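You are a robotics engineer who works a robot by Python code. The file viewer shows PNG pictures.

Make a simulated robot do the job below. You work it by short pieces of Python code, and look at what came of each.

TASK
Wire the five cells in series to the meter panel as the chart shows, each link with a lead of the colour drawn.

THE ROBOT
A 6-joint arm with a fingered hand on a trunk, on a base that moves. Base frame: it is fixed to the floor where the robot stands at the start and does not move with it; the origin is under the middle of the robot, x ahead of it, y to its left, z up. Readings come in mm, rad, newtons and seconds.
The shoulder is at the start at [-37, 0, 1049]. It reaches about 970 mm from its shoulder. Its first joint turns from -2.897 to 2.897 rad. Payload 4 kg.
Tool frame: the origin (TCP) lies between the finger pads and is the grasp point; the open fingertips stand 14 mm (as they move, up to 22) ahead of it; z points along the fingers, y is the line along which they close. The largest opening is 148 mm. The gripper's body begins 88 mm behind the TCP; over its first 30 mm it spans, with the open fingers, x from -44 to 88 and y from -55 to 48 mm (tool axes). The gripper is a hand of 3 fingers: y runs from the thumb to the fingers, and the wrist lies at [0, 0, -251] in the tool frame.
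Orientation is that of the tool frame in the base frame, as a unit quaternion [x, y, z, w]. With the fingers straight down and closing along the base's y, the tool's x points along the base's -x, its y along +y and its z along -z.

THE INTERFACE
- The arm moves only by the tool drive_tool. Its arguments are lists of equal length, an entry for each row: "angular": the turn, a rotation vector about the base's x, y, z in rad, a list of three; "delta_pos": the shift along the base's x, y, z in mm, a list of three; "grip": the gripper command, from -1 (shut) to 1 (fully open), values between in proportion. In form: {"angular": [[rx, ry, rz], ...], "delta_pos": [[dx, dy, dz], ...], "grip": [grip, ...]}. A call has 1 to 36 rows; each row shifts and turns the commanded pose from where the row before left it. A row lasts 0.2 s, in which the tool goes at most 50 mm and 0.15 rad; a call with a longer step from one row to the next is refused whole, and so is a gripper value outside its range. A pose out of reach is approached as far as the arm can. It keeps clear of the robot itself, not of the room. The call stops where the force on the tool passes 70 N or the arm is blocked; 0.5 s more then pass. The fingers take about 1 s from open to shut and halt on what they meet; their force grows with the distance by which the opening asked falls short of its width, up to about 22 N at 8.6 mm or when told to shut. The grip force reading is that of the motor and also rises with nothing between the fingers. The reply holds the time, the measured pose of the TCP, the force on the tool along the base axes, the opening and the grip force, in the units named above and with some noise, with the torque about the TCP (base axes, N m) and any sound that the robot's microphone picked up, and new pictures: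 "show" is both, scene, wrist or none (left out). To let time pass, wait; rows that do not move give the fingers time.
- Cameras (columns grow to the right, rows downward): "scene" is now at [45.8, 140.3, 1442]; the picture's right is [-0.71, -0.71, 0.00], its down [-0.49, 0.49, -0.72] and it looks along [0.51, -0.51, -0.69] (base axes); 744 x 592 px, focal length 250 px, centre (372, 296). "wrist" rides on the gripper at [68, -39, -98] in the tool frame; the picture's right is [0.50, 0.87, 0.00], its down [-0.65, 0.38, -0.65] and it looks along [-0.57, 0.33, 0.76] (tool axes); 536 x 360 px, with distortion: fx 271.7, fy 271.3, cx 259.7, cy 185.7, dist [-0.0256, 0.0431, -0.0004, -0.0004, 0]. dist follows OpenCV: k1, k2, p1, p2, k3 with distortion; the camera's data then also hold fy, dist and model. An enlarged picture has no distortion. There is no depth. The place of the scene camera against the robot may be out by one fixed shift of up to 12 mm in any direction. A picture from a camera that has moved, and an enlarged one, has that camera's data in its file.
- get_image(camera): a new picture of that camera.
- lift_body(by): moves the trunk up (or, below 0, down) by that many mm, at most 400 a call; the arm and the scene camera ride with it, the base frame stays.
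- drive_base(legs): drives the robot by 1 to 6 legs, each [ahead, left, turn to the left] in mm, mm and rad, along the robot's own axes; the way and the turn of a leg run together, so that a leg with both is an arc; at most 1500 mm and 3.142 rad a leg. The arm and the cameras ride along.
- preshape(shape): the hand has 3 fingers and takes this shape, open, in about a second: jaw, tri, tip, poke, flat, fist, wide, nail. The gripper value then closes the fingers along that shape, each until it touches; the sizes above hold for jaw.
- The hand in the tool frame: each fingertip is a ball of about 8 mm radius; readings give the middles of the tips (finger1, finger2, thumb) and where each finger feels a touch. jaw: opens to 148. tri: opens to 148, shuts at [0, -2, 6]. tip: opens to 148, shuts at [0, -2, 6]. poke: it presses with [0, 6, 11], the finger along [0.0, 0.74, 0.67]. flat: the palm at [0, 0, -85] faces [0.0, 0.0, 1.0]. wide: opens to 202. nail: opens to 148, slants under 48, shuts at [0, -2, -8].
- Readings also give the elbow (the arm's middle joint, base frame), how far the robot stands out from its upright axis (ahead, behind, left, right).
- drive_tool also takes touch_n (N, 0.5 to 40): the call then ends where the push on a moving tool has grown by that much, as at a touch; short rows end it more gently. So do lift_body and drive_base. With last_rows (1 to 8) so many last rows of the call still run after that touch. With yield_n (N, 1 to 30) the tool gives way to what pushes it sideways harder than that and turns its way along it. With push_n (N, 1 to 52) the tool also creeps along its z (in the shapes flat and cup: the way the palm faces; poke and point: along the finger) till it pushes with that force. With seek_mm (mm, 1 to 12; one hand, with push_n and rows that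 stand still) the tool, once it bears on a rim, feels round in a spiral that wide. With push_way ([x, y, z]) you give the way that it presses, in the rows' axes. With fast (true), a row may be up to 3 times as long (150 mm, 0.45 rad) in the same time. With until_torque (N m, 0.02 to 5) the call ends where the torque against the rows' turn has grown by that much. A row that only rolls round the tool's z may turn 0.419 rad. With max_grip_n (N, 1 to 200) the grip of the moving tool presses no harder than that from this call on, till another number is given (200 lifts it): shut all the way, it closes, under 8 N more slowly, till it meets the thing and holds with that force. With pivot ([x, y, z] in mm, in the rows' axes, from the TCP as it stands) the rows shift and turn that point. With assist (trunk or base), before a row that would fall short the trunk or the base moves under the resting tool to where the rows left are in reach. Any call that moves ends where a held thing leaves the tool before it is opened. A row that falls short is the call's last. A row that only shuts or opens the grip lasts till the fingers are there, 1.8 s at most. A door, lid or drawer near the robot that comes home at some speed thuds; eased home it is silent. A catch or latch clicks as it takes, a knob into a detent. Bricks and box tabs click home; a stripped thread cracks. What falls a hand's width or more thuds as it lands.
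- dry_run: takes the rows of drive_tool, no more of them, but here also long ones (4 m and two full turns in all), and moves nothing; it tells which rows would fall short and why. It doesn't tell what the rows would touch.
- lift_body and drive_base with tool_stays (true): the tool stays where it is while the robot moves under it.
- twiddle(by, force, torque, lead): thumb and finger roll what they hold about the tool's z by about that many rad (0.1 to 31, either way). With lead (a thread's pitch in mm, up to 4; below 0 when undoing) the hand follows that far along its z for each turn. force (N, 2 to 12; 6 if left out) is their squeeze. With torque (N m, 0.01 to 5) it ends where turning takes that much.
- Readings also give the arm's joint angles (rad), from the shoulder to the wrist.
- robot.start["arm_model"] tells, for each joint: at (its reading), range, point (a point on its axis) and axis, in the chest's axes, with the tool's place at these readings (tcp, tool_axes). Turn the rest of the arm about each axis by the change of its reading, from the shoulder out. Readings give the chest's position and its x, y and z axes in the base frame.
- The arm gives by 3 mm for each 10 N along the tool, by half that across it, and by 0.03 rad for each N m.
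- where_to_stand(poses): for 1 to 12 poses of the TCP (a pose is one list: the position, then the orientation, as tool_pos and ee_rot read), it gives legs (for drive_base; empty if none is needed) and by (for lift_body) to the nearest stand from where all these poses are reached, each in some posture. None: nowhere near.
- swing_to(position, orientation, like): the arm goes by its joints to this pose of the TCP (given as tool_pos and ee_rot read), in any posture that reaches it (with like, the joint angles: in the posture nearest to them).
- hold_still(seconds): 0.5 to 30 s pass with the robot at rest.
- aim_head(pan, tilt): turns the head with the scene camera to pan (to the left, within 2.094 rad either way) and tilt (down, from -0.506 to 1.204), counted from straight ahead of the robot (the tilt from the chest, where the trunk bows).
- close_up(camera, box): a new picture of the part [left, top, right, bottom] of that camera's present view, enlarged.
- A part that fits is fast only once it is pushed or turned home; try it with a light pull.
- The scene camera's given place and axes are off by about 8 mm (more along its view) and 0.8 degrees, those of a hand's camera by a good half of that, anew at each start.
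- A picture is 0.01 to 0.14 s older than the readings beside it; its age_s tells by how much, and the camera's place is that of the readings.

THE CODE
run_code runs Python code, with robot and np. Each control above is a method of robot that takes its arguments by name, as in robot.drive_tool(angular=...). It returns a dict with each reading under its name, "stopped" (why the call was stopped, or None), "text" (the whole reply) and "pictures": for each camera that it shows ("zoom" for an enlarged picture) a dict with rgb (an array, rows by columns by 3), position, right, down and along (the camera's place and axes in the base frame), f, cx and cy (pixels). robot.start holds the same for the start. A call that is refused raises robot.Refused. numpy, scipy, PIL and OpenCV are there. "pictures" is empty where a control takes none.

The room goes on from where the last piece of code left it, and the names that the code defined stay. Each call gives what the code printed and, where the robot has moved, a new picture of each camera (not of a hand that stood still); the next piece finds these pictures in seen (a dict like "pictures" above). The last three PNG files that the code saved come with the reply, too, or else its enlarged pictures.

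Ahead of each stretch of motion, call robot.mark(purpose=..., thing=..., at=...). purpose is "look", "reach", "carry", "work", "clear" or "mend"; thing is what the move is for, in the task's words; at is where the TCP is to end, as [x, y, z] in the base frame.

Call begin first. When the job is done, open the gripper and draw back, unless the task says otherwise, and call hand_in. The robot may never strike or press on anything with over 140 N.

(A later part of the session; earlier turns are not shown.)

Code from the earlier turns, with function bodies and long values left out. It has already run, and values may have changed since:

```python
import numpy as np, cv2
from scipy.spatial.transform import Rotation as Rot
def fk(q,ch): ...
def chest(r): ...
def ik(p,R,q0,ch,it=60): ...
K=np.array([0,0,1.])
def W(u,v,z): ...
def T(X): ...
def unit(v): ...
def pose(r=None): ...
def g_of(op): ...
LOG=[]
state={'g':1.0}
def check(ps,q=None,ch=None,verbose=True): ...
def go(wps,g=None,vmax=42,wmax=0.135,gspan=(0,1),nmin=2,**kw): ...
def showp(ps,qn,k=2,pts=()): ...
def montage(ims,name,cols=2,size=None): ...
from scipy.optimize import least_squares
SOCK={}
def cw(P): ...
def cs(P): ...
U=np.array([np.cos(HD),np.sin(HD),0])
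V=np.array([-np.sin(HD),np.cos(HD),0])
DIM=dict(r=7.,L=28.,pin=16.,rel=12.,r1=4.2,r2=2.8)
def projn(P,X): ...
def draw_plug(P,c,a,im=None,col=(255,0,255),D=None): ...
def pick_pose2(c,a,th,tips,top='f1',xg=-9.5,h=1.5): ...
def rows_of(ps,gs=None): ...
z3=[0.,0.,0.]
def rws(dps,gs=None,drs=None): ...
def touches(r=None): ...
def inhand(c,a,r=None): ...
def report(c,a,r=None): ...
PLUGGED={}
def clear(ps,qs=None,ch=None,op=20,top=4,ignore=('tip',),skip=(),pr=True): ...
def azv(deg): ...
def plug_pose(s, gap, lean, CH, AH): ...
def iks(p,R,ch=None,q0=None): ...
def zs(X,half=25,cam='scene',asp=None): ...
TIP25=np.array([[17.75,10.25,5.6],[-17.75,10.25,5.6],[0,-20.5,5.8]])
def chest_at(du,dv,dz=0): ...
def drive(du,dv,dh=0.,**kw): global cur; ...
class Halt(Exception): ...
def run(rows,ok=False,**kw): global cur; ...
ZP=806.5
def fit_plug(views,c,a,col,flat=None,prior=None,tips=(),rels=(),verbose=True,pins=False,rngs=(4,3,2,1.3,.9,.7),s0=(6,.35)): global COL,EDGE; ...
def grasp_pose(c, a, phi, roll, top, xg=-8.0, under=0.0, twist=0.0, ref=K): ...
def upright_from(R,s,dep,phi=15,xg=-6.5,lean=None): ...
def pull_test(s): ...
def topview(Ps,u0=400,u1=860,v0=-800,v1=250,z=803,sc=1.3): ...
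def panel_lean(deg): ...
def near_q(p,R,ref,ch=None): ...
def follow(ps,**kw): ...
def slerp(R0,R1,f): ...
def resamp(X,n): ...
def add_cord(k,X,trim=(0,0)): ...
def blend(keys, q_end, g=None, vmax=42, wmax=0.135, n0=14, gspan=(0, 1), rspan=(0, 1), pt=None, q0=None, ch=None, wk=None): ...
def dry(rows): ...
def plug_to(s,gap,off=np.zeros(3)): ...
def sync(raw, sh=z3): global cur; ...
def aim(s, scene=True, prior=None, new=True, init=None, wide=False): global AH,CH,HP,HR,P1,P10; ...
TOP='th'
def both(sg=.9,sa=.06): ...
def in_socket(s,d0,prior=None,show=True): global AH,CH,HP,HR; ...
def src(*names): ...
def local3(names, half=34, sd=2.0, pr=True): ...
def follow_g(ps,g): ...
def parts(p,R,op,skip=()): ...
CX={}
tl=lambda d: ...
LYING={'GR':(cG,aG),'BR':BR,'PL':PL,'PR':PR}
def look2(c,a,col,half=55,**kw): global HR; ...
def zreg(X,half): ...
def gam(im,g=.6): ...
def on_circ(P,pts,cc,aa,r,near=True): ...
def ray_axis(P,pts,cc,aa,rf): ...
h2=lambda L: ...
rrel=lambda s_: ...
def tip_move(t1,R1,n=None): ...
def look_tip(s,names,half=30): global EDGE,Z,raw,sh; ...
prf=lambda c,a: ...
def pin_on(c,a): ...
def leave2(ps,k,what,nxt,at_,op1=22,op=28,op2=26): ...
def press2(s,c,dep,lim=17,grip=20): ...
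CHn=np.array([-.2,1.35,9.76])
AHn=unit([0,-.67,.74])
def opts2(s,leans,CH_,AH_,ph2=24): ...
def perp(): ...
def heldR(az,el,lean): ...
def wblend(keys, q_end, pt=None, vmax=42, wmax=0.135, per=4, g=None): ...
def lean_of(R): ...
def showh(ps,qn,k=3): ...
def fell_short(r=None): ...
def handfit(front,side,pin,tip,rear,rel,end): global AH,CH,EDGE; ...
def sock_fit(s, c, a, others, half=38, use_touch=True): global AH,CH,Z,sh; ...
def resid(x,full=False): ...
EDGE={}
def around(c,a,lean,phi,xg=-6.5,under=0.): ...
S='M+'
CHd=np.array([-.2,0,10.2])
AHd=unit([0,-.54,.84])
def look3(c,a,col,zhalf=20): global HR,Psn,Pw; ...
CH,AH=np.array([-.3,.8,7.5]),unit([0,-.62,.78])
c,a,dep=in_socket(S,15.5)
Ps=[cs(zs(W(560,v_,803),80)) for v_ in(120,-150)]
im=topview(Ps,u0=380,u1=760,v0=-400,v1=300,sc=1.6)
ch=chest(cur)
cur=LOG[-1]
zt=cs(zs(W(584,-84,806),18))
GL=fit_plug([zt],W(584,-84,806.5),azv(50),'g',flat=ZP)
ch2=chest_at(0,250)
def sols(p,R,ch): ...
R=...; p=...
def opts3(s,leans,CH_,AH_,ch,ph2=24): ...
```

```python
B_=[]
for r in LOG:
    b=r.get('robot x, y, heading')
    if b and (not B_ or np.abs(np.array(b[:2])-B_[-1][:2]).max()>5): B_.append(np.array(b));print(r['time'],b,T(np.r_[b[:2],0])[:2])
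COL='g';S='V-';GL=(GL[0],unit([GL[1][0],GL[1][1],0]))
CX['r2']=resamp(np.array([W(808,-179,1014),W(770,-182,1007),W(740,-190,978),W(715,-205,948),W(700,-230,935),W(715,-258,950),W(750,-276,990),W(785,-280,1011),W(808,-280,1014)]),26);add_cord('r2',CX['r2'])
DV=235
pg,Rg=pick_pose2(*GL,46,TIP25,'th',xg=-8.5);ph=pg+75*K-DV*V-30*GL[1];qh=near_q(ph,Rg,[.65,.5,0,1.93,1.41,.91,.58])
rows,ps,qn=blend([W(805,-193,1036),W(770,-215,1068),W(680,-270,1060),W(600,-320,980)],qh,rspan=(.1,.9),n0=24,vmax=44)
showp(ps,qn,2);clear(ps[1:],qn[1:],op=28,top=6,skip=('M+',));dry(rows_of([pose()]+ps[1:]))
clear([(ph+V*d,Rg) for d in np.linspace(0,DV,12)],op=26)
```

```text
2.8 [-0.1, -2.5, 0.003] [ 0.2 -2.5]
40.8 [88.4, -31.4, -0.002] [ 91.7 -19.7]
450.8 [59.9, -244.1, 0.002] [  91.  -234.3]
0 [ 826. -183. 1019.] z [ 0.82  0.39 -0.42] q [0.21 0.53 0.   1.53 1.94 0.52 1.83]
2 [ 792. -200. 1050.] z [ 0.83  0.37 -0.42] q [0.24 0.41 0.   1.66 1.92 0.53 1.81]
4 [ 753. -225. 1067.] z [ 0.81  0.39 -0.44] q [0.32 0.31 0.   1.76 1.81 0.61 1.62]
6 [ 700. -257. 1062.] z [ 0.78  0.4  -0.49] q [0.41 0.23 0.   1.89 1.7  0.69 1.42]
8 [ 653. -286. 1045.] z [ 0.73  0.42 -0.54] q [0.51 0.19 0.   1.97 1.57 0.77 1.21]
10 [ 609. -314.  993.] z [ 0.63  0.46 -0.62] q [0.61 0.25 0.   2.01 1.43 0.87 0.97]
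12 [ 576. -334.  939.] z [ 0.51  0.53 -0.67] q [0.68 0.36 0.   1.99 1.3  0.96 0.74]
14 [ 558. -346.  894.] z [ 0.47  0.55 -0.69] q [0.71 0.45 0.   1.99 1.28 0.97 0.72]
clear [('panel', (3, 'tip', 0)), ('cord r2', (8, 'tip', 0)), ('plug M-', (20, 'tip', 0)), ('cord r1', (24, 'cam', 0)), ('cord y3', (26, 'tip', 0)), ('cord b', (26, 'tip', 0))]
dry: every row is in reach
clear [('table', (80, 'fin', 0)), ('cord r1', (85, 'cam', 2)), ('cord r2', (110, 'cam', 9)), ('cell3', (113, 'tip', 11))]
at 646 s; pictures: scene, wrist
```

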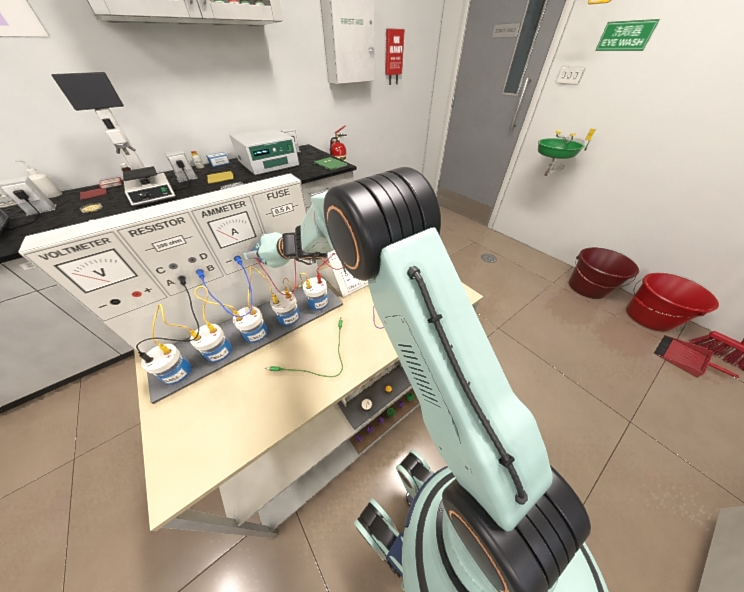

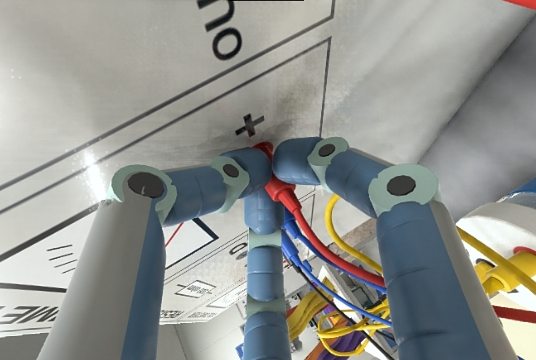

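```python
def leave3(ps,k,what,nxt,at_,op=28,op2=25,lean=None):
    # ease the squeeze first, then open the rest of the way while already backing off the panel
    robot.mark(purpose='clear',thing=what,at=[float(x) for x in ps[k][0]])
    run(rws([z3],[g_of(max(21,cur['grip_width']+4))]),ok=True);touches()
    if cur['gripper_force']>1: raise Halt('still squeezing')
    p,R=pose();seq=[(p,R),(p-1.5*U,R),(p-4.5*U,R)]+list(ps[1:k+1]);state['g']=g_of(op);run(rows_of(seq),ok=True)
    robot.mark(purpose='reach',thing=nxt,at=[float(x) for x in at_])
    follow_g(ps[k:],g_of(op2))
leave3(ps,3,'red plug in the ammeter + socket','green lead, first plug',pg,op=28,op2=24.5)
if not fell_short():
    drive(0,DV)
    pa=[cs(zs(W(780,v_,985),38)) for v_ in(-90,-250)];montage([P['rgb'] for P in pa],'m2.png',2)
    zt=cs(zs(GL[0],22));montage([draw_plug(zt,*GL)],'m.png',1)
```

```text
t 646.4 | uvz [ 823.5 -184.1 1018.9] F [1.  1.4 1. ] w 22.3 gf 0.1 q [0.22, 0.53, 0.0, 1.54, 1.93, 0.52, 1.83] 
    stops so far 1
   tipsW [array([ 821.9, -189. , 1005.3]), array([ 823. , -167.6, 1024. ]), array([ 829.4, -188.8, 1023. ])] touchW [None, array([ 822.3, -173.1, 1018.8]), None]
t 647.9 | uvz [ 773.  -209.7 1069.8] F [-1.  -0.5  0.2] w 27.1 gf 0.0 q [0.28, 0.35, 0.0, 1.7, 1.86, 0.57, 1.72] 
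    stops so far 1
t 650.7 | uvz [ 558.4 -346.9  887.7] F [0.3 0.4 0.8] w 23.4 gf 0.0 q [0.7, 0.47, 0.0, 1.98, 1.28, 0.97, 0.71] 
    stops so far 1
t 653.2 | uvz [ 557.8 -105.1  888.4] F [ 0.4 -0.3  0.4] w 23.4 gf 0.0 q [0.7, 0.47, 0.0, 1.98, 1.28, 0.97, 0.71] 
    stops so far 1
[87.4, -9.7, 0.009] [479.0, 309.0, 361.0, 354.0] [22.6, -6.7, 1054.3]
at 653 s; pictures: scene, wrist, m2.png, m.png
```

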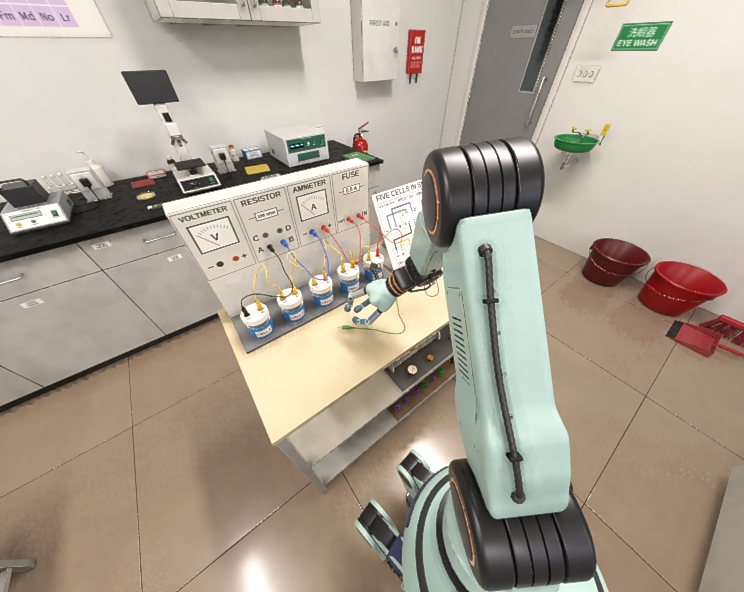

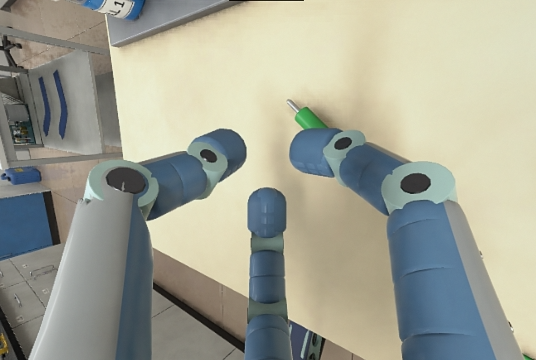

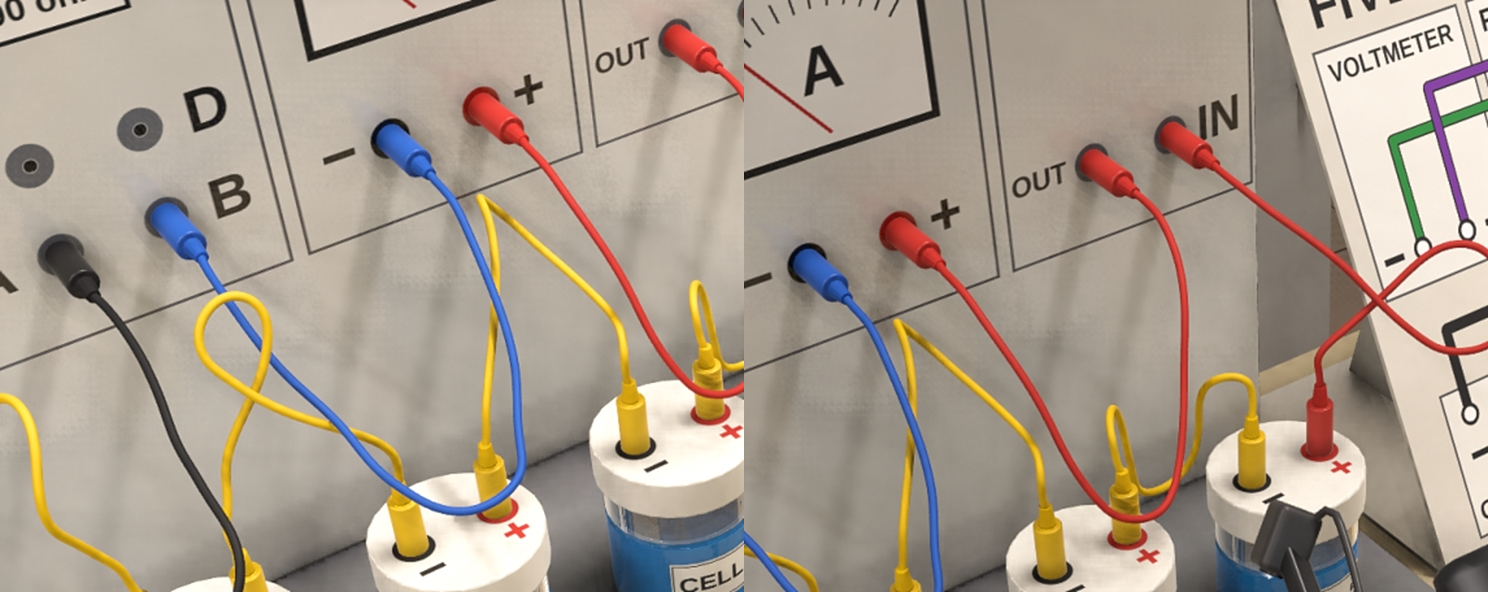

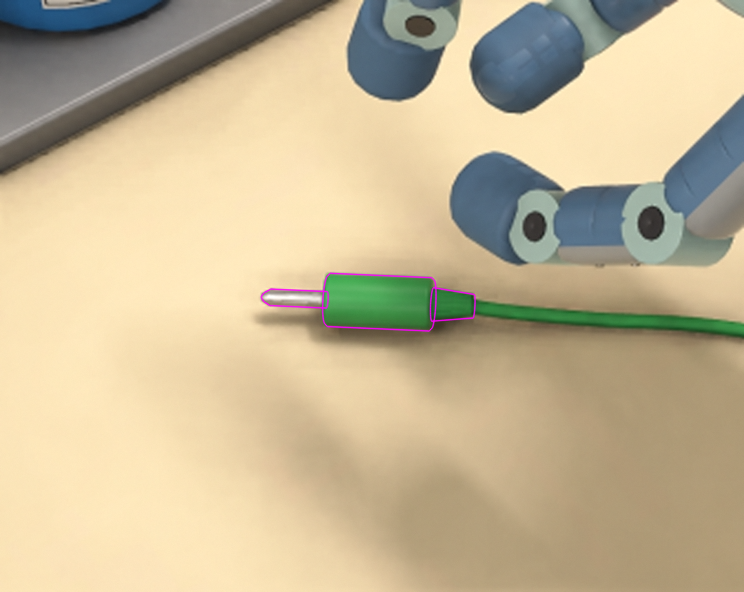

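```python
pg,Rg=pick_pose2(*GL,46,TIP25,'th',xg=-8.)
robot.mark(purpose='reach',thing='green lead, first plug',at=[float(x) for x in pg])
go([(pg+24*K,Rg)],vmax=26);c,a,Pw=look2(*GL,'g');print(TIP25)
```

```text
t 654.7 | uvz [577.  -87.9 843.8] F [0.1 0.4 0.6] w 23.4 gf 0.1 q [0.64, 0.57, 0.0, 1.95, 1.38, 0.92, 0.64] 
    stops so far 1
fit c [582.4 -81.8 806.5] a [0.644 0.765 0.004] n [49] cost 2.2 tipsd 0.67 pins 
hand vs reading [ 1.5  0.9 -0.5] az 50
[[ 17.8  10.2   5.6]
 [-17.8  10.2   5.6]
 [  0.  -20.5   5.8]]
at 655 s; pictures: scene, wrist, m.png
```

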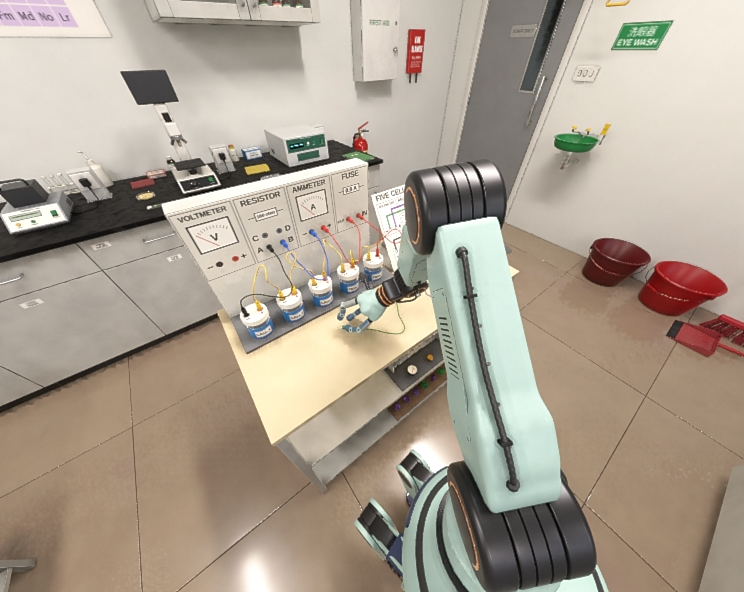

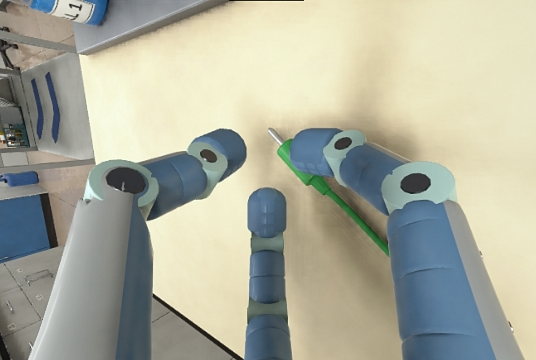

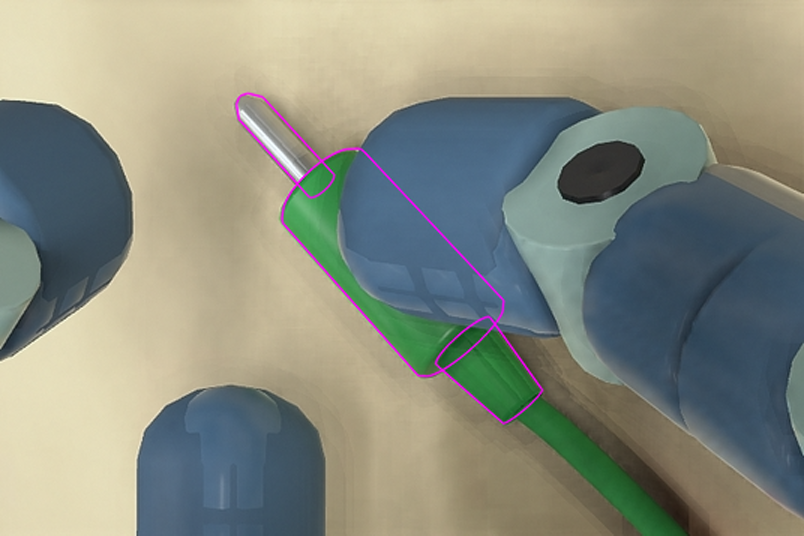

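```python
def pinch_flat2(c,a,th=46,xg=-8.5,force=8.,extra=1.7):
    global CH,AH
    pp,Rp=pick_pose2(c,a,th,TIP25,TOP,xg=xg);p0,R0=pose();h0=(p0-pp)[2]
    hs=[h_ for h_ in(14,9,5,1.5,-1.2,-3,-4,-4) if h_<h0-2]
    n=int(np.ceil(max(Rot.from_matrix(Rp@R0.T).magnitude()/.11,np.linalg.norm(pp+hs[0]*K-p0)/14)))
    first=[(p0+(pp+hs[0]*K-p0)*i/n,slerp(R0,Rp,i/n)) for i in range(n)]
    run(rows_of(first+[(pp+h_*K,Rp) for h_ in hs]));touches()
    Fz=cur['force'][2];dz=float(np.clip(2.2+(6.5-Fz)*.35,1,4.5))+extra
    run(rws([-.42*dz*K,-.38*dz*K,-.2*dz*K,z3],[g_of(18),g_of(13),g_of(9),-1]),max_grip_n=force,ok=True);touches();print(cur['fingertips'],cur['touch'])
    CH,AH=inhand(c+.5*K,a)
pinch_flat2(c,a);c,a=aim(None,scene=False,prior=both());perp()
```

```text
t 656.7 | uvz [577.  -87.6 817. ] F [ 0.2 -1.6  8.2] w 23.5 gf 0.0 q [0.63, 0.63, 0.0, 1.94, 1.43, 0.9, 0.56] 
    stops so far 1
   tipsW [array([ 589.6, -101.6,  807.9]), array([563.5, -79.4, 807.7]), array([589.2, -74.5, 827.8])] touchW [array([590.6, -99.6, 799.6]), array([561.1, -77.1, 800.3]), None]
t 658.3 | uvz [578.7 -87.3 813.4] F [-1.1  0.2  4.7] w 18.2 gf 8.6 q [0.63, 0.64, 0.0, 1.94, 1.44, 0.9, 0.55] 
    stops so far 1
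   tipsW [array([587.9, -95. , 808. ]), array([569.5, -79.6, 809.1]), array([585. , -79.9, 819.9])] touchW [array([584.6, -93.6, 805.4]), array([573.1, -83.7, 806.3]), array([584.6, -80.4, 812.7])]
[[12.0, 3.9, 3.9], [-12.0, 3.1, 2.9], [0.1, -11.4, 2.6]] [[8.6, 6.5, 4.9], [-6.6, 5.7, 4.3], [0.1, -5.8, 7.1]]
fit c [582.6 -83.1 806.1] a [ 0.614  0.788 -0.038] n [37] cost 6.6 tipsd 1.09 pins [(-0.0, 1.9)]
in hand c [-0.16  0.74  9.49] a [-0.04 -0.66  0.75] phi 41.3 az -93
    touch x -7.6 r 8.6 ang -101
    touch x -6.9 r 6.7 ang 90
    touch x 2.5 r 6.5 ang -6
spacing 24.0, axis beyond the pair by 1.9
at 658 s; pictures: scene, wrist, m.png
```

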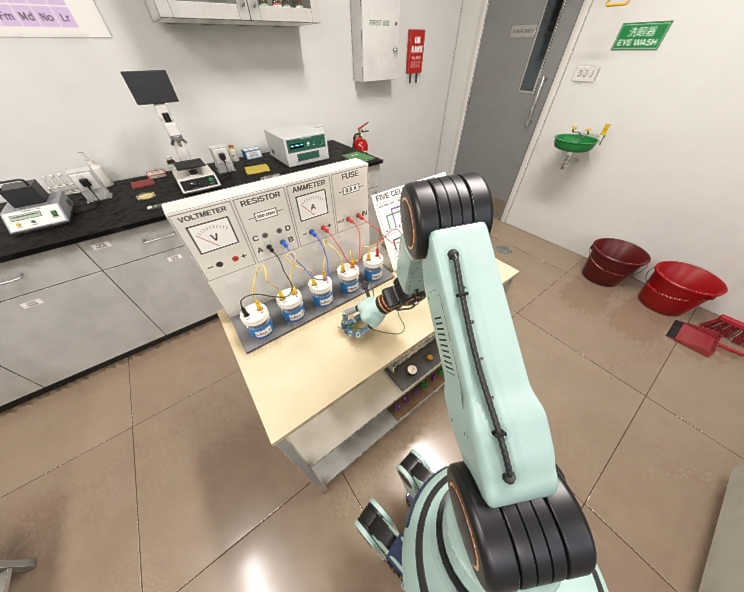

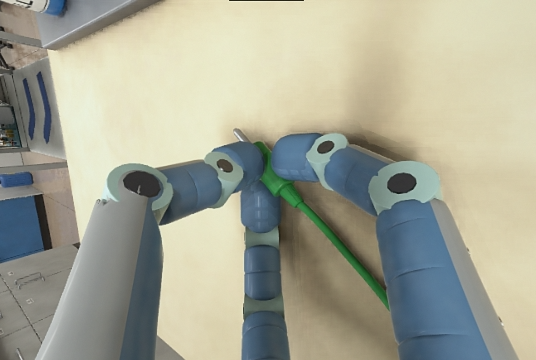

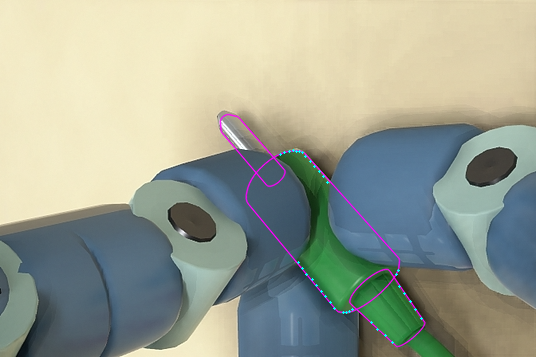

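```python
robot.mark(purpose='carry',thing='green lead, first plug, to the voltmeter − socket',at=[float(x) for x in plug_pose('V-',10,panel_lean(30),CH,AH)[0]])
cur=LOG[-1];p0,R0=pose();follow([(p0+h_*K+.3*h_*GL[1],R0) for h_ in(0,4,13,22,27)]);touches();print(cur['fingertips'],cur['touch'])
c,a=aim(None,scene=False,prior=both());perp()
```

```text
t 659.4 | uvz [584.3 -81.5 837.9] F [ 0.5  0.3 -1.1] w 18.9 gf 8.3 q [0.62, 0.58, 0.0, 1.94, 1.4, 0.9, 0.62] 
    stops so far 1
   tipsW [array([594.5, -90.2, 833.4]), array([575.4, -74.1, 833. ]), array([590. , -74.6, 843.7])] touchW [array([589.4, -86.3, 831.6]), array([578.7, -77.6, 831. ]), array([589. , -76. , 834.9])]
[[13.4, 3.3, 3.2], [-11.6, 3.5, 3.3], [0.0, -10.4, 2.5]] [[7.0, 4.8, 4.2], [-6.8, 5.4, 4.3], [0.0, -2.9, 7.3]]
fit c [588.8 -77.  828.2] a [ 0.603  0.796 -0.054] n [35] cost 5.3 tipsd 1.22 pins [(-0.0, 3.1)]
in hand c [-0.03  2.03 10.37] a [-0.05 -0.65  0.76] phi 40.7 az -95
    touch x -6.9 r 6.9 ang -78
    touch x -6.4 r 7.3 ang 75
    touch x 0.9 r 5.7 ang -4
spacing 25.0, axis beyond the pair by 3.6
at 659 s; pictures: scene, wrist, m.png
```

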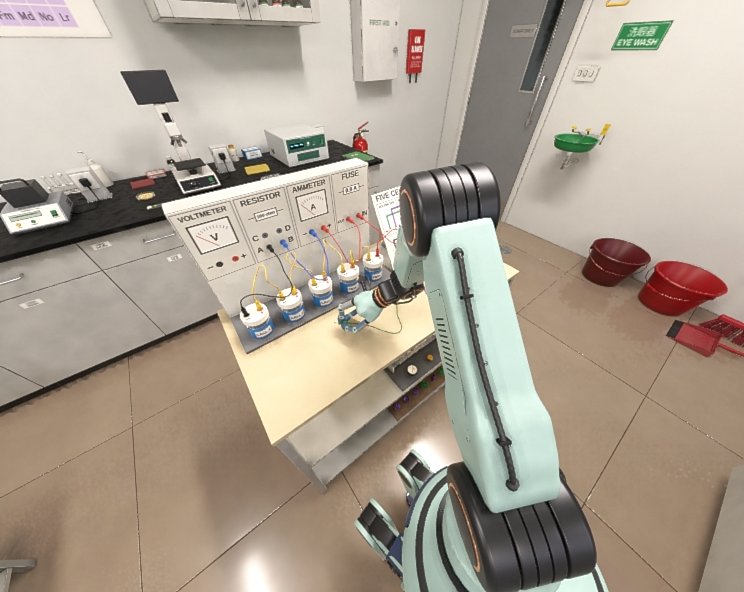

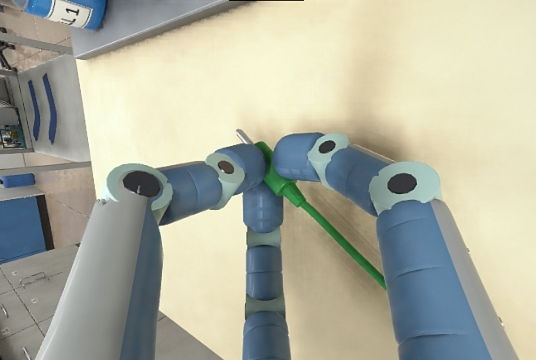

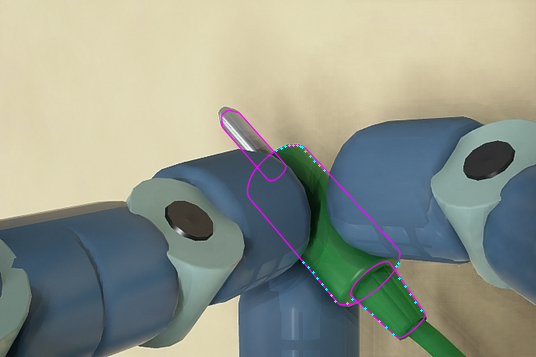

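```python
cur=LOG[-1]
def trail(ps,R_,L=325.):
    R_=np.array(R_,float);d=None;out=[]
    for p,R in ps:
        X=T(p+R@(CH-23*AH));D=np.sqrt(max(L*L-(X[2]-810)**2,1));e=X[:2]-R_;n=np.linalg.norm(e)
        if n>D: R_=R_+e/n*(n-D);d=e/n
        out.append((R_.copy(),d))
    return out
p1,R1=plug_pose('V-',13,panel_lean(42),CH,AH);q1=near_q(p1,R1,[-.3,.65,0,1.2,1.85,-.9,.95]);print(q1.round(2).tolist())
keys=[(W(575,10,885),[1.8,.95,.55]),(W(560,150,930),[2.15,.95,.4]),(W(580,270,985),[2.3,.75,.35]),(W(655,320,1040),[2.3,.25,.4]),(W(725,295,1062),[2.3,-.3,.42]),(W(770,205,1050),[2.0,-.72,.75])]
rows,ps,qn=wblend(keys,q1,pt=CH,vmax=36);tr=trail(ps,(592,-303))
for i in range(0,len(ps),2):
    p,R=ps[i];a_=R@AH;print(i,T(p+R@CH).round(),'az %.0f el %.0f lean %.0f'%(np.degrees(np.arctan2(a_@V,a_@U)),np.degrees(np.arcsin(a_[2])),lean_of(R)),np.round(qn[i],2).tolist(),'twin rear',tr[i][0].round())
print('twin',tr[-1][0].round(),np.degrees(np.arctan2(-tr[-1][1][1],-tr[-1][1][0])))
clear(ps[2:],qn[2:],op=12,top=5);dry(rows_of([pose()]+ps[1:]))
```

```text
[-0.34, 0.63, 0.0, 1.29, 1.76, -0.88, 1.06]
0 [588. -77. 829.] az 53 el -3 lean 4 [0.62, 0.58, 0.0, 1.94, 1.4, 0.9, 0.62] twin rear [ 592. -303.]
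2 [583. -43. 855.] az 47 el 2 lean 1 [0.59, 0.51, 0.0, 2.07, 1.58, 0.93, 0.6] twin rear [ 592. -303.]
4 [574.  18. 889.] az 41 el 8 lean -2 [0.48, 0.4, 0.0, 2.24, 1.83, 0.95, 0.54] twin rear [ 592. -303.]
6 [565.  85. 910.] az 42 el 11 lean -2 [0.33, 0.33, 0.0, 2.34, 2.02, 0.95, 0.46] twin rear [ 584. -239.]
8 [560. 152. 931.] az 45 el 15 lean -0 [0.18, 0.29, 0.0, 2.37, 2.16, 0.95, 0.4] twin rear [ 576. -166.]
10 [566. 217. 957.] az 49 el 17 lean 2 [0.02, 0.26, 0.0, 2.32, 2.25, 0.88, 0.36] twin rear [571. -92.]
12 [584. 276. 990.] az 54 el 16 lean 8 [-0.13, 0.22, 0.0, 2.21, 2.3, 0.72, 0.35] twin rear [570. -16.]
14 [ 630.  312. 1027.] az 53 el 11 lean 14 [-0.25, 0.21, 0.0, 2.01, 2.3, 0.42, 0.39] twin rear [578.  52.]
16 [ 684.  315. 1052.] az 46 el 3 lean 20 [-0.33, 0.26, 0.0, 1.77, 2.3, 0.03, 0.41] twin rear [591.  94.]
18 [ 730.  290. 1062.] az 34 el -4 lean 26 [-0.37, 0.35, 0.0, 1.53, 2.3, -0.34, 0.43] twin rear [598. 108.]
20 [ 756.  237. 1056.] az 21 el -8 lean 33 [-0.37, 0.43, 0.0, 1.41, 2.12, -0.6, 0.61] twin rear [598. 108.]
22 [ 783.  184. 1040.] az 7 el -5 lean 40 [-0.35, 0.54, 0.0, 1.33, 1.91, -0.8, 0.87] twin rear [598. 108.]
24 [ 801.  156. 1014.] az -0 el -0 lean 42 [-0.34, 0.63, 0.0, 1.29, 1.76, -0.88, 1.06] twin rear [598. 108.]
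twin [598. 108.] -123.6338861322883
clear [('panel', (26, 'tip', 22)), ('table', (48, 'fin', 0)), ('cord y1', (55, 'fin', 22)), ('cord k', (57, 'fin', 22)), ('plug c1-', (68, 'fin', 22))]
dry: every row is in reach
at 659 s; pictures: scene, wrist
```

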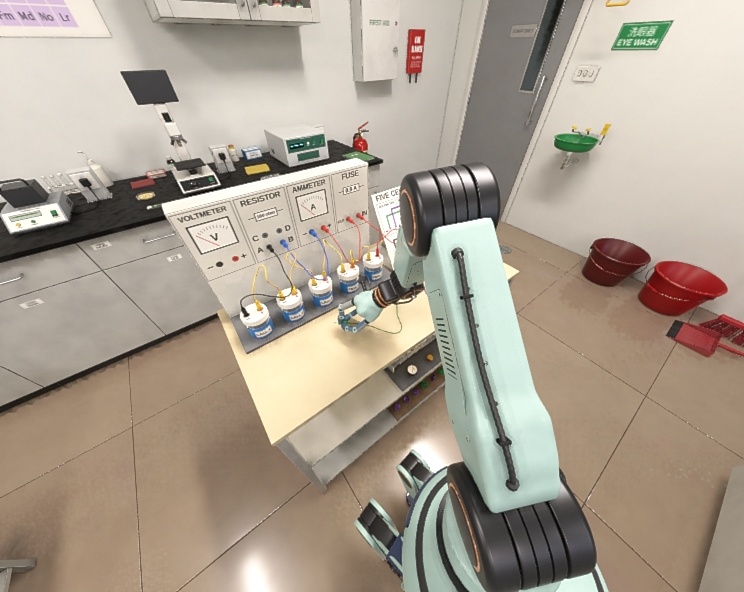

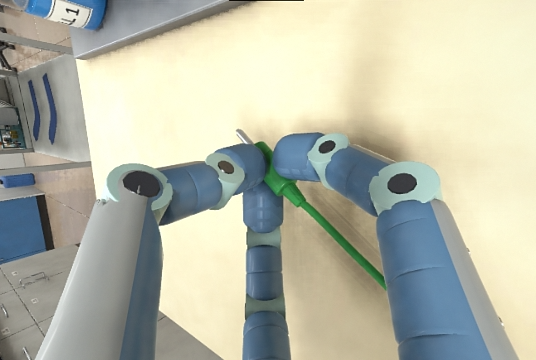

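```python
keys=[(W(575,10,885),[1.62,1.2,.55]),(W(556,150,930),[1.95,1.32,.42]),(W(570,270,985),[2.2,1.02,.35]),(W(645,322,1040),[2.3,.42,.38]),(W(718,300,1060),[2.3,-.25,.42]),(W(768,208,1048),[2.0,-.72,.75])]
rows,ps,qn=wblend(keys,q1,pt=CH,vmax=36);tr=trail(ps,(592,-303));showh(ps,qn,2);print('twin',tr[-1][0].round(),np.degrees(np.arctan2(-tr[-1][1][1],-tr[-1][1][0])),[round(q[5],2) for q in qn if abs(q[5])<.3])
cl=clear(ps[2:],qn[2:],op=12,top=4)
if dry(rows_of([pose()]+ps[1:])) and cl[0][1][0]>3:
    robot.mark(purpose='carry',thing='green lead, first plug, to the voltmeter − socket',at=[float(x) for x in ps[-1][0]])
    follow(ps);touches();print(cur['fingertips'],cur['touch'])
    if not fell_short():
        c,a=aim(S,scene=False,prior=both());perp()
        zt=cs(zs(W(620,110,850),45));montage([zt['rgb']],'m2.png',1)
```

```text
0 [588. -77. 829.] az 53 el -3 lean 4 [0.62, 0.58, 0.0, 1.94, 1.4, 0.9, 0.62]
2 [583. -46. 853.] az 53 el 5 lean 0 [0.62, 0.58, 0.0, 1.99, 1.48, 1.04, 0.6]
4 [574.  16. 888.] az 51 el 17 lean -5 [0.56, 0.56, 0.0, 2.09, 1.64, 1.21, 0.54]
6 [562.  83. 910.] az 50 el 24 lean -8 [0.45, 0.53, 0.0, 2.21, 1.8, 1.29, 0.48]
8 [556. 151. 930.] az 51 el 28 lean -8 [0.29, 0.49, 0.0, 2.27, 1.95, 1.32, 0.42]
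10 [560. 216. 957.] az 55 el 28 lean -2 [0.12, 0.41, 0.0, 2.28, 2.09, 1.22, 0.37]
12 [573. 276. 990.] az 59 el 24 lean 5 [-0.06, 0.29, 0.0, 2.23, 2.21, 0.98, 0.35]
14 [ 618.  314. 1027.] az 57 el 17 lean 12 [-0.2, 0.23, 0.0, 2.07, 2.29, 0.63, 0.37]
16 [ 666.  319. 1048.] az 51 el 8 lean 18 [-0.29, 0.24, 0.0, 1.87, 2.3, 0.23, 0.39]
18 [ 708.  305. 1060.] az 41 el -1 lean 23 [-0.35, 0.3, 0.0, 1.65, 2.3, -0.16, 0.41]
20 [ 741.  266. 1057.] az 28 el -7 lean 29 [-0.37, 0.38, 0.0, 1.47, 2.21, -0.48, 0.52]
22 [ 766.  211. 1049.] az 14 el -7 lean 37 [-0.37, 0.47, 0.0, 1.38, 2.01, -0.71, 0.74]
24 [ 796.  164. 1022.] az 2 el -2 lean 42 [-0.34, 0.61, 0.0, 1.3, 1.8, -0.86, 1.0]
25 [ 801.  156. 1014.] az -0 el -0 lean 42 [-0.34, 0.63, 0.0, 1.29, 1.76, -0.88, 1.06]
twin [593. 107.] -124.0135287193198 [np.float64(0.23), np.float64(0.04), np.float64(-0.16)]
clear [('panel', (26, 'tip', 23)), ('table', (44, 'fin', 0)), ('cord y1', (55, 'fin', 23)), ('cord k', (57, 'fin', 23))]
dry: every row is in reach
t 664.8 | uvz [ 796.1  160.1 1021.1] F [-0.4 -0.3 -0.8] w 19.1 gf 7.9 q [-0.33, 0.63, 0.0, 1.29, 1.76, -0.87, 1.06] 
    stops so far 1
   tipsW [array([ 795.2,  146.7, 1023.3]), array([ 796. ,  165.9, 1010.5]), array([ 803.6,  163.2, 1025.4])] touchW [array([ 795.8,  150.9, 1018.9]), array([ 795.6,  160.7, 1011.8]), None]
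[[11.9, 5.2, 4.1], [-11.1, 4.0, 2.5], [-0.1, -8.9, 2.3]] [[5.9, 5.7, 4.8], [-6.2, 5.8, 3.9], None]
   holes [('V-', [-0.02, -0.34], np.float64(1.09))]
fit c [ 803.3  154.2 1012.7] a [0.993 0.041 0.108] n [35] cost 4.7 tipsd 1.75 pins [(-0.0, 2.7)]
in hand c [-0.24  2.54 11.45] a [-0.02 -0.73  0.69] phi 46.8 az -91
    touch x -7.0 r 6.6 ang -67
    touch x -7.5 r 6.9 ang 61
tip - socket [-11.3  -0.4   1.4] tilt 6.6 hand vs reading [ 0.2  0.  -1.1]
spacing 23.1, axis beyond the pair by 4.5
at 666 s; pictures: scene, wrist, m.png, m2.png
```

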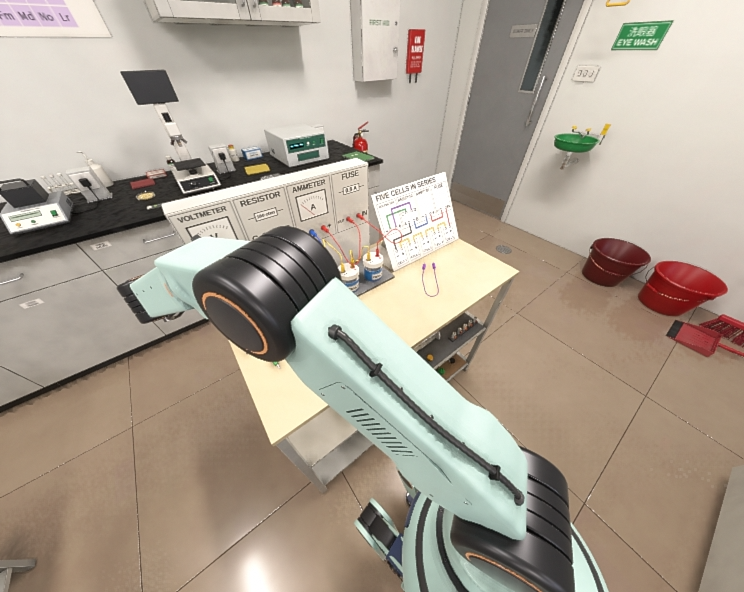

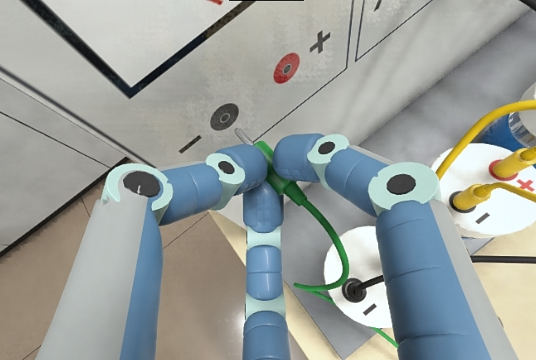

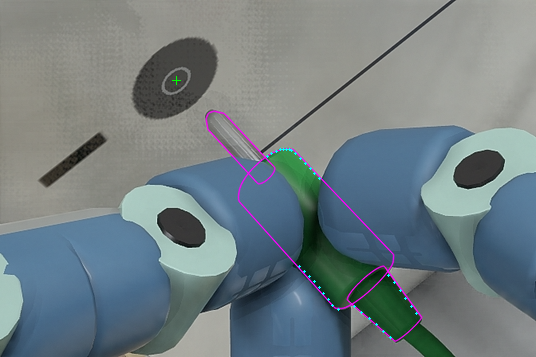

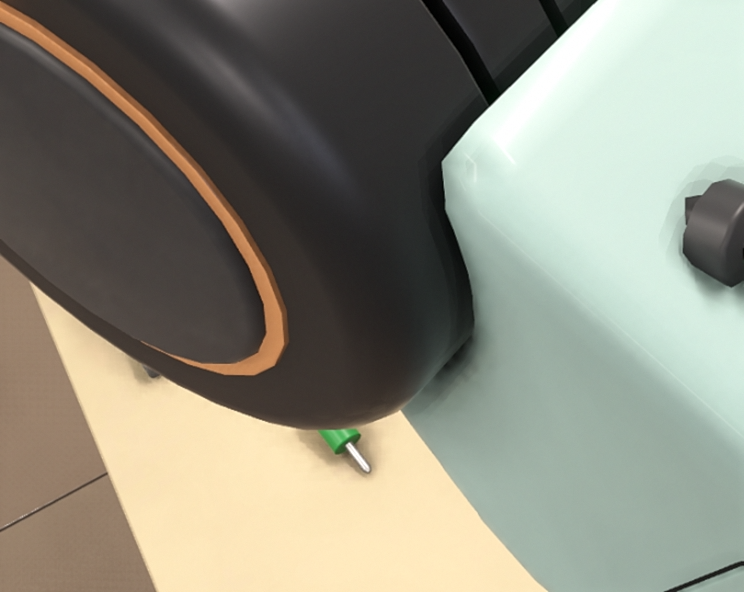

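```python
sh=local3(['V-','V+']);raw=zs(c+6*a,42,'wrist');sync(raw,sh);Z=cw(raw);Z['position']=Z['position']+sh;p,R=pose();c,a=p+R@CH,R@AH
Zf=zreg(c+16*a,22);Zr=zreg(c-12*a,22)
montage([cv2.resize(gam(Zf['rgb'],.85),None,fx=2,fy=2,interpolation=cv2.INTER_CUBIC)],'m.png',1);montage([cv2.resize(gam(Zr['rgb'],.5),None,fx=2,fy=2,interpolation=cv2.INTER_CUBIC)],'m2.png',1)
```

```text
V- [-0.1 -0.4] 1.11 ray [ 0.6 -0.1 -0.8]
    V+ [ 0.  -0.4] 1.26 ray [ 0.6 -0.3 -0.7]
   shift [-0.2  0.2 -0.3] res 0.1
at 667 s; pictures: m.png, m2.png
```

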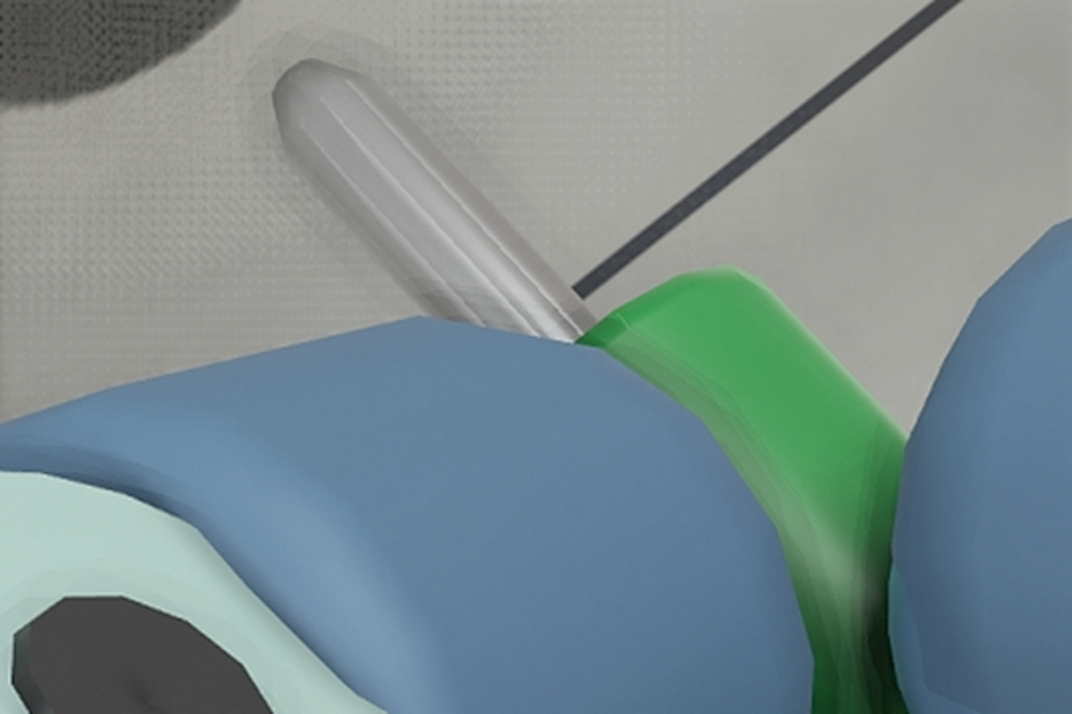

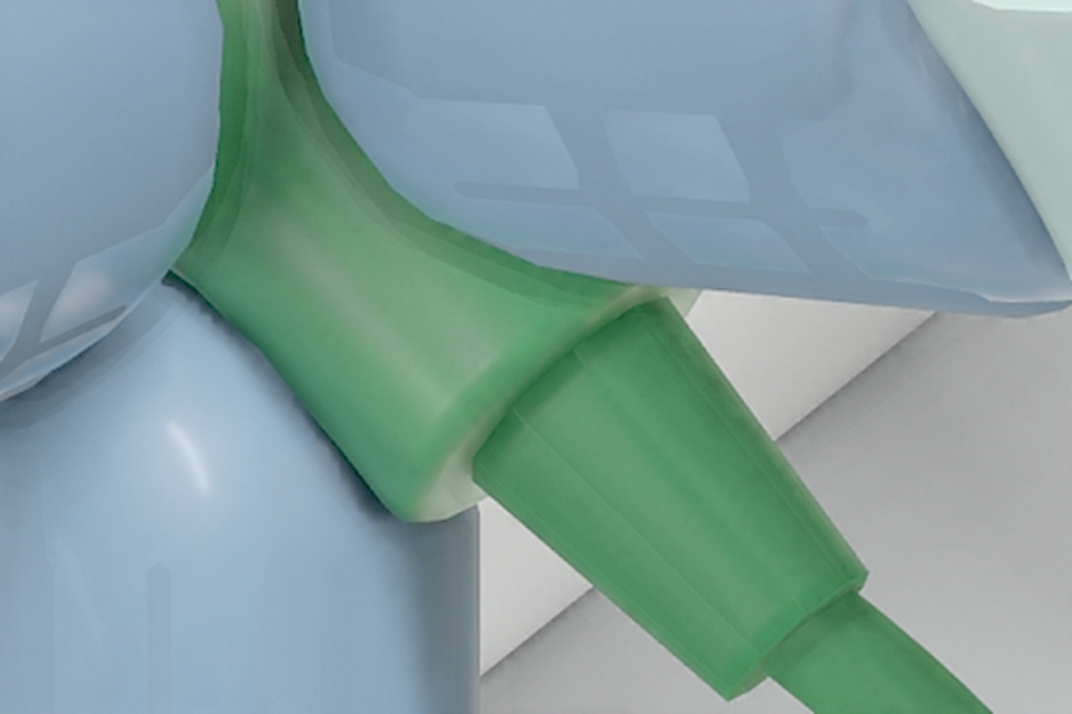

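```python
def handfit2(items,tip):
    # items: (view, kind, points)
    global CH,AH,EDGE
    prr=both()();b1=unit(np.cross(a,[.1,.2,1]));b2=np.cross(a,b1)
    def resid(x,full=False):
        cc=c+x[:3];aa=unit(a+x[3]*b1+x[4]*b2);o=[]
        for P,k,pts in items:
            pts=h2(pts)
            if k=='front': o.append(on_circ(P,pts,cc+12.8*aa,aa,DIM['r']-.2)/.07)
            if k=='rearfar': o.append(on_circ(P,pts,cc-12.8*aa,aa,DIM['r']-.2,near=False)/.1)
            if k=='base': o.append(on_circ(P,pts,cc-13*aa,aa,DIM['r1'])/.08)
            if k=='endfar': o.append(on_circ(P,pts,cc-23*aa,aa,DIM['r2'],near=False)/.1)
            if k=='side': o.append(ray_axis(P,pts,cc,aa,lambda s_:DIM['r'])/.08)
            if k=='pin': o.append(ray_axis(P,pts,cc,aa,lambda s_:2.)/.15)
            if k=='rel': o.append(ray_axis(P,pts,cc,aa,rrel)/.1)
        o+=[(projn(Zf,cc+28.8*aa)[0]-h2([tip])[0])/16/.15,prr(cc,aa)]
        return (o,cc,aa) if full else np.concatenate(o)
    s=least_squares(resid,np.zeros(5),x_scale=[1,1,1,.05,.05]);o,c2,a2=resid(s.x,True);print([np.round(x,1).tolist() for x in o]);report(c2,a2)
    cov=np.linalg.pinv(s.jac.T@s.jac);Jt=np.c_[np.eye(3),29*b1,29*b2];print('tip sd %.2f'%np.sqrt(np.linalg.eigvalsh(Jt@cov@Jt.T).max()))
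    print('tip - socket',T(c2+29*a2-SOCK[S]),'tilt %.1f'%np.degrees(np.arccos(a2@U)));CH,AH=inhand(c2,a2)
    EDGE={};montage([cv2.resize(draw_plug(Z,c2,a2),None,fx=2,fy=2,interpolation=cv2.INTER_CUBIC)],'m.png',1);return c2,a2
c,a=handfit2([(Zf,'front',[(578,342),(612,313),(645,292),(680,274),(715,268)]),(Zf,'side',[(770,288),(835,362),(900,435)]),(Zf,'pin',[(375,84),(480,197),(590,318),(285,152),(420,313)]),
  (Zr,'side',[(275,372),(325,437),(380,502)]),(Zr,'rearfar',[(435,521),(462,512),(484,498),(688,315)]),(Zr,'base',[(490,437),(514,404),(545,373),(580,343),(612,320)]),(Zr,'rel',[(490,497),(590,582),(722,694),(680,314),(775,442),(862,564)]),(Zr,'endfar',[(745,693),(765,678),(862,588)])],(294,80));perp()
p1,R1=plug_to(S,-6);print(np.round(ik(p1,R1,np.array(cur['joint angles']),chest(cur))[0],2).tolist(),parts(p1,R1,12,skip=(S,)))
```

```text
[[-0.2, 0.8, 1.0, 1.6, 0.4], [0.5, -1.0, -2.2], [-0.8, -0.9, -1.3, -2.0, 0.0], [-3.4, -1.0, 0.0], [0.1, -1.0, -0.8, -1.4], [-1.2, 0.0, 0.0, -0.2, -0.7], [-0.1, -0.4, -0.8, -1.5, -1.2, -1.8], [0.3, 0.4, 0.2], [-1.2, -0.7], [-0.2, 1.0, 0.0, 0.1, 0.4]]
in hand c [ 0.31  2.22 10.43] a [-0.   -0.74  0.67] phi 48.1 az -90
    touch x -6.4 r 5.9 ang -71
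    touch x -7.0 r 7.0 ang 69
tip sd 0.19
tip - socket [-12.   -0.    3.1] tilt 8.2
spacing 23.1, axis beyond the pair by 3.7
[-0.32, 0.74, 0.0, 1.01, 2.04, -0.97, 0.71] {'tip': (5.2, 'panel'), 'fin': (5.4, 'panel'), 'palm': (56.1, 'panel'), 'cam': (47.2, 'panel'), 'wrist': (75.6, 'panel')}
at 667 s; pictures: m.png
```

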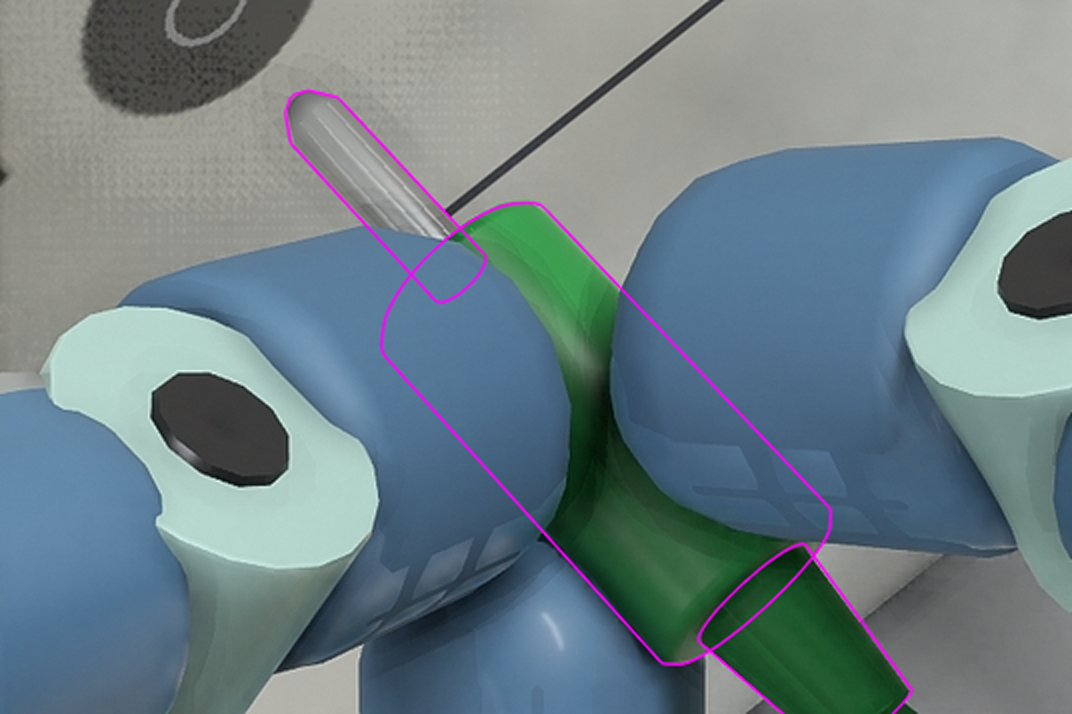

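```python
p0,R0=pose();p1,R1=plug_to(S,2.6);Rf=slerp(R0,R1,.85);t1=SOCK[S]-2.6*(Rf@AH)
robot.mark(purpose='carry',thing='green lead, first plug, to the voltmeter − socket',at=[float(x) for x in t1-Rf@(CH+29*AH)])
tip_move(t1,Rf);touches();print(cur['fingertips'],cur['touch'])
c,a=look_tip(S,['V-','V+'])
```

```text
t 668.2 | uvz [ 805.2  162.8 1021.4] F [ 0.7  0.9 -0.2] w 19.1 gf 8.2 q [-0.33, 0.7, 0.0, 1.09, 1.99, -0.95, 0.79] 
    stops so far 1
   tipsW [array([ 803.6,  150. , 1024.7]), array([ 804. ,  168.7, 1010.9]), array([ 813.3,  165.6, 1024.8])] touchW [array([ 804.4,  152.8, 1019.1]), array([ 804.2,  163.2, 1011.9]), None]
[[12.1, 4.8, 2.8], [-11.1, 4.0, 2.5], [-0.1, -8.9, 2.3]] [[6.4, 6.0, 5.3], [-6.2, 5.7, 4.5], None]
    V- [-0.3 -0.5] 0.94 ray [ 0.5 -0.1 -0.9]
    V+ [-0.3 -0.4] 1.39 ray [ 0.5 -0.4 -0.8]
   shift [-0.5  0.  -0.2] res 0.2
tip - socket [-3.4  1.4  0.3] tilt 1.4 tip px [402. 212.]
at 668 s; pictures: scene, wrist, m.png
```

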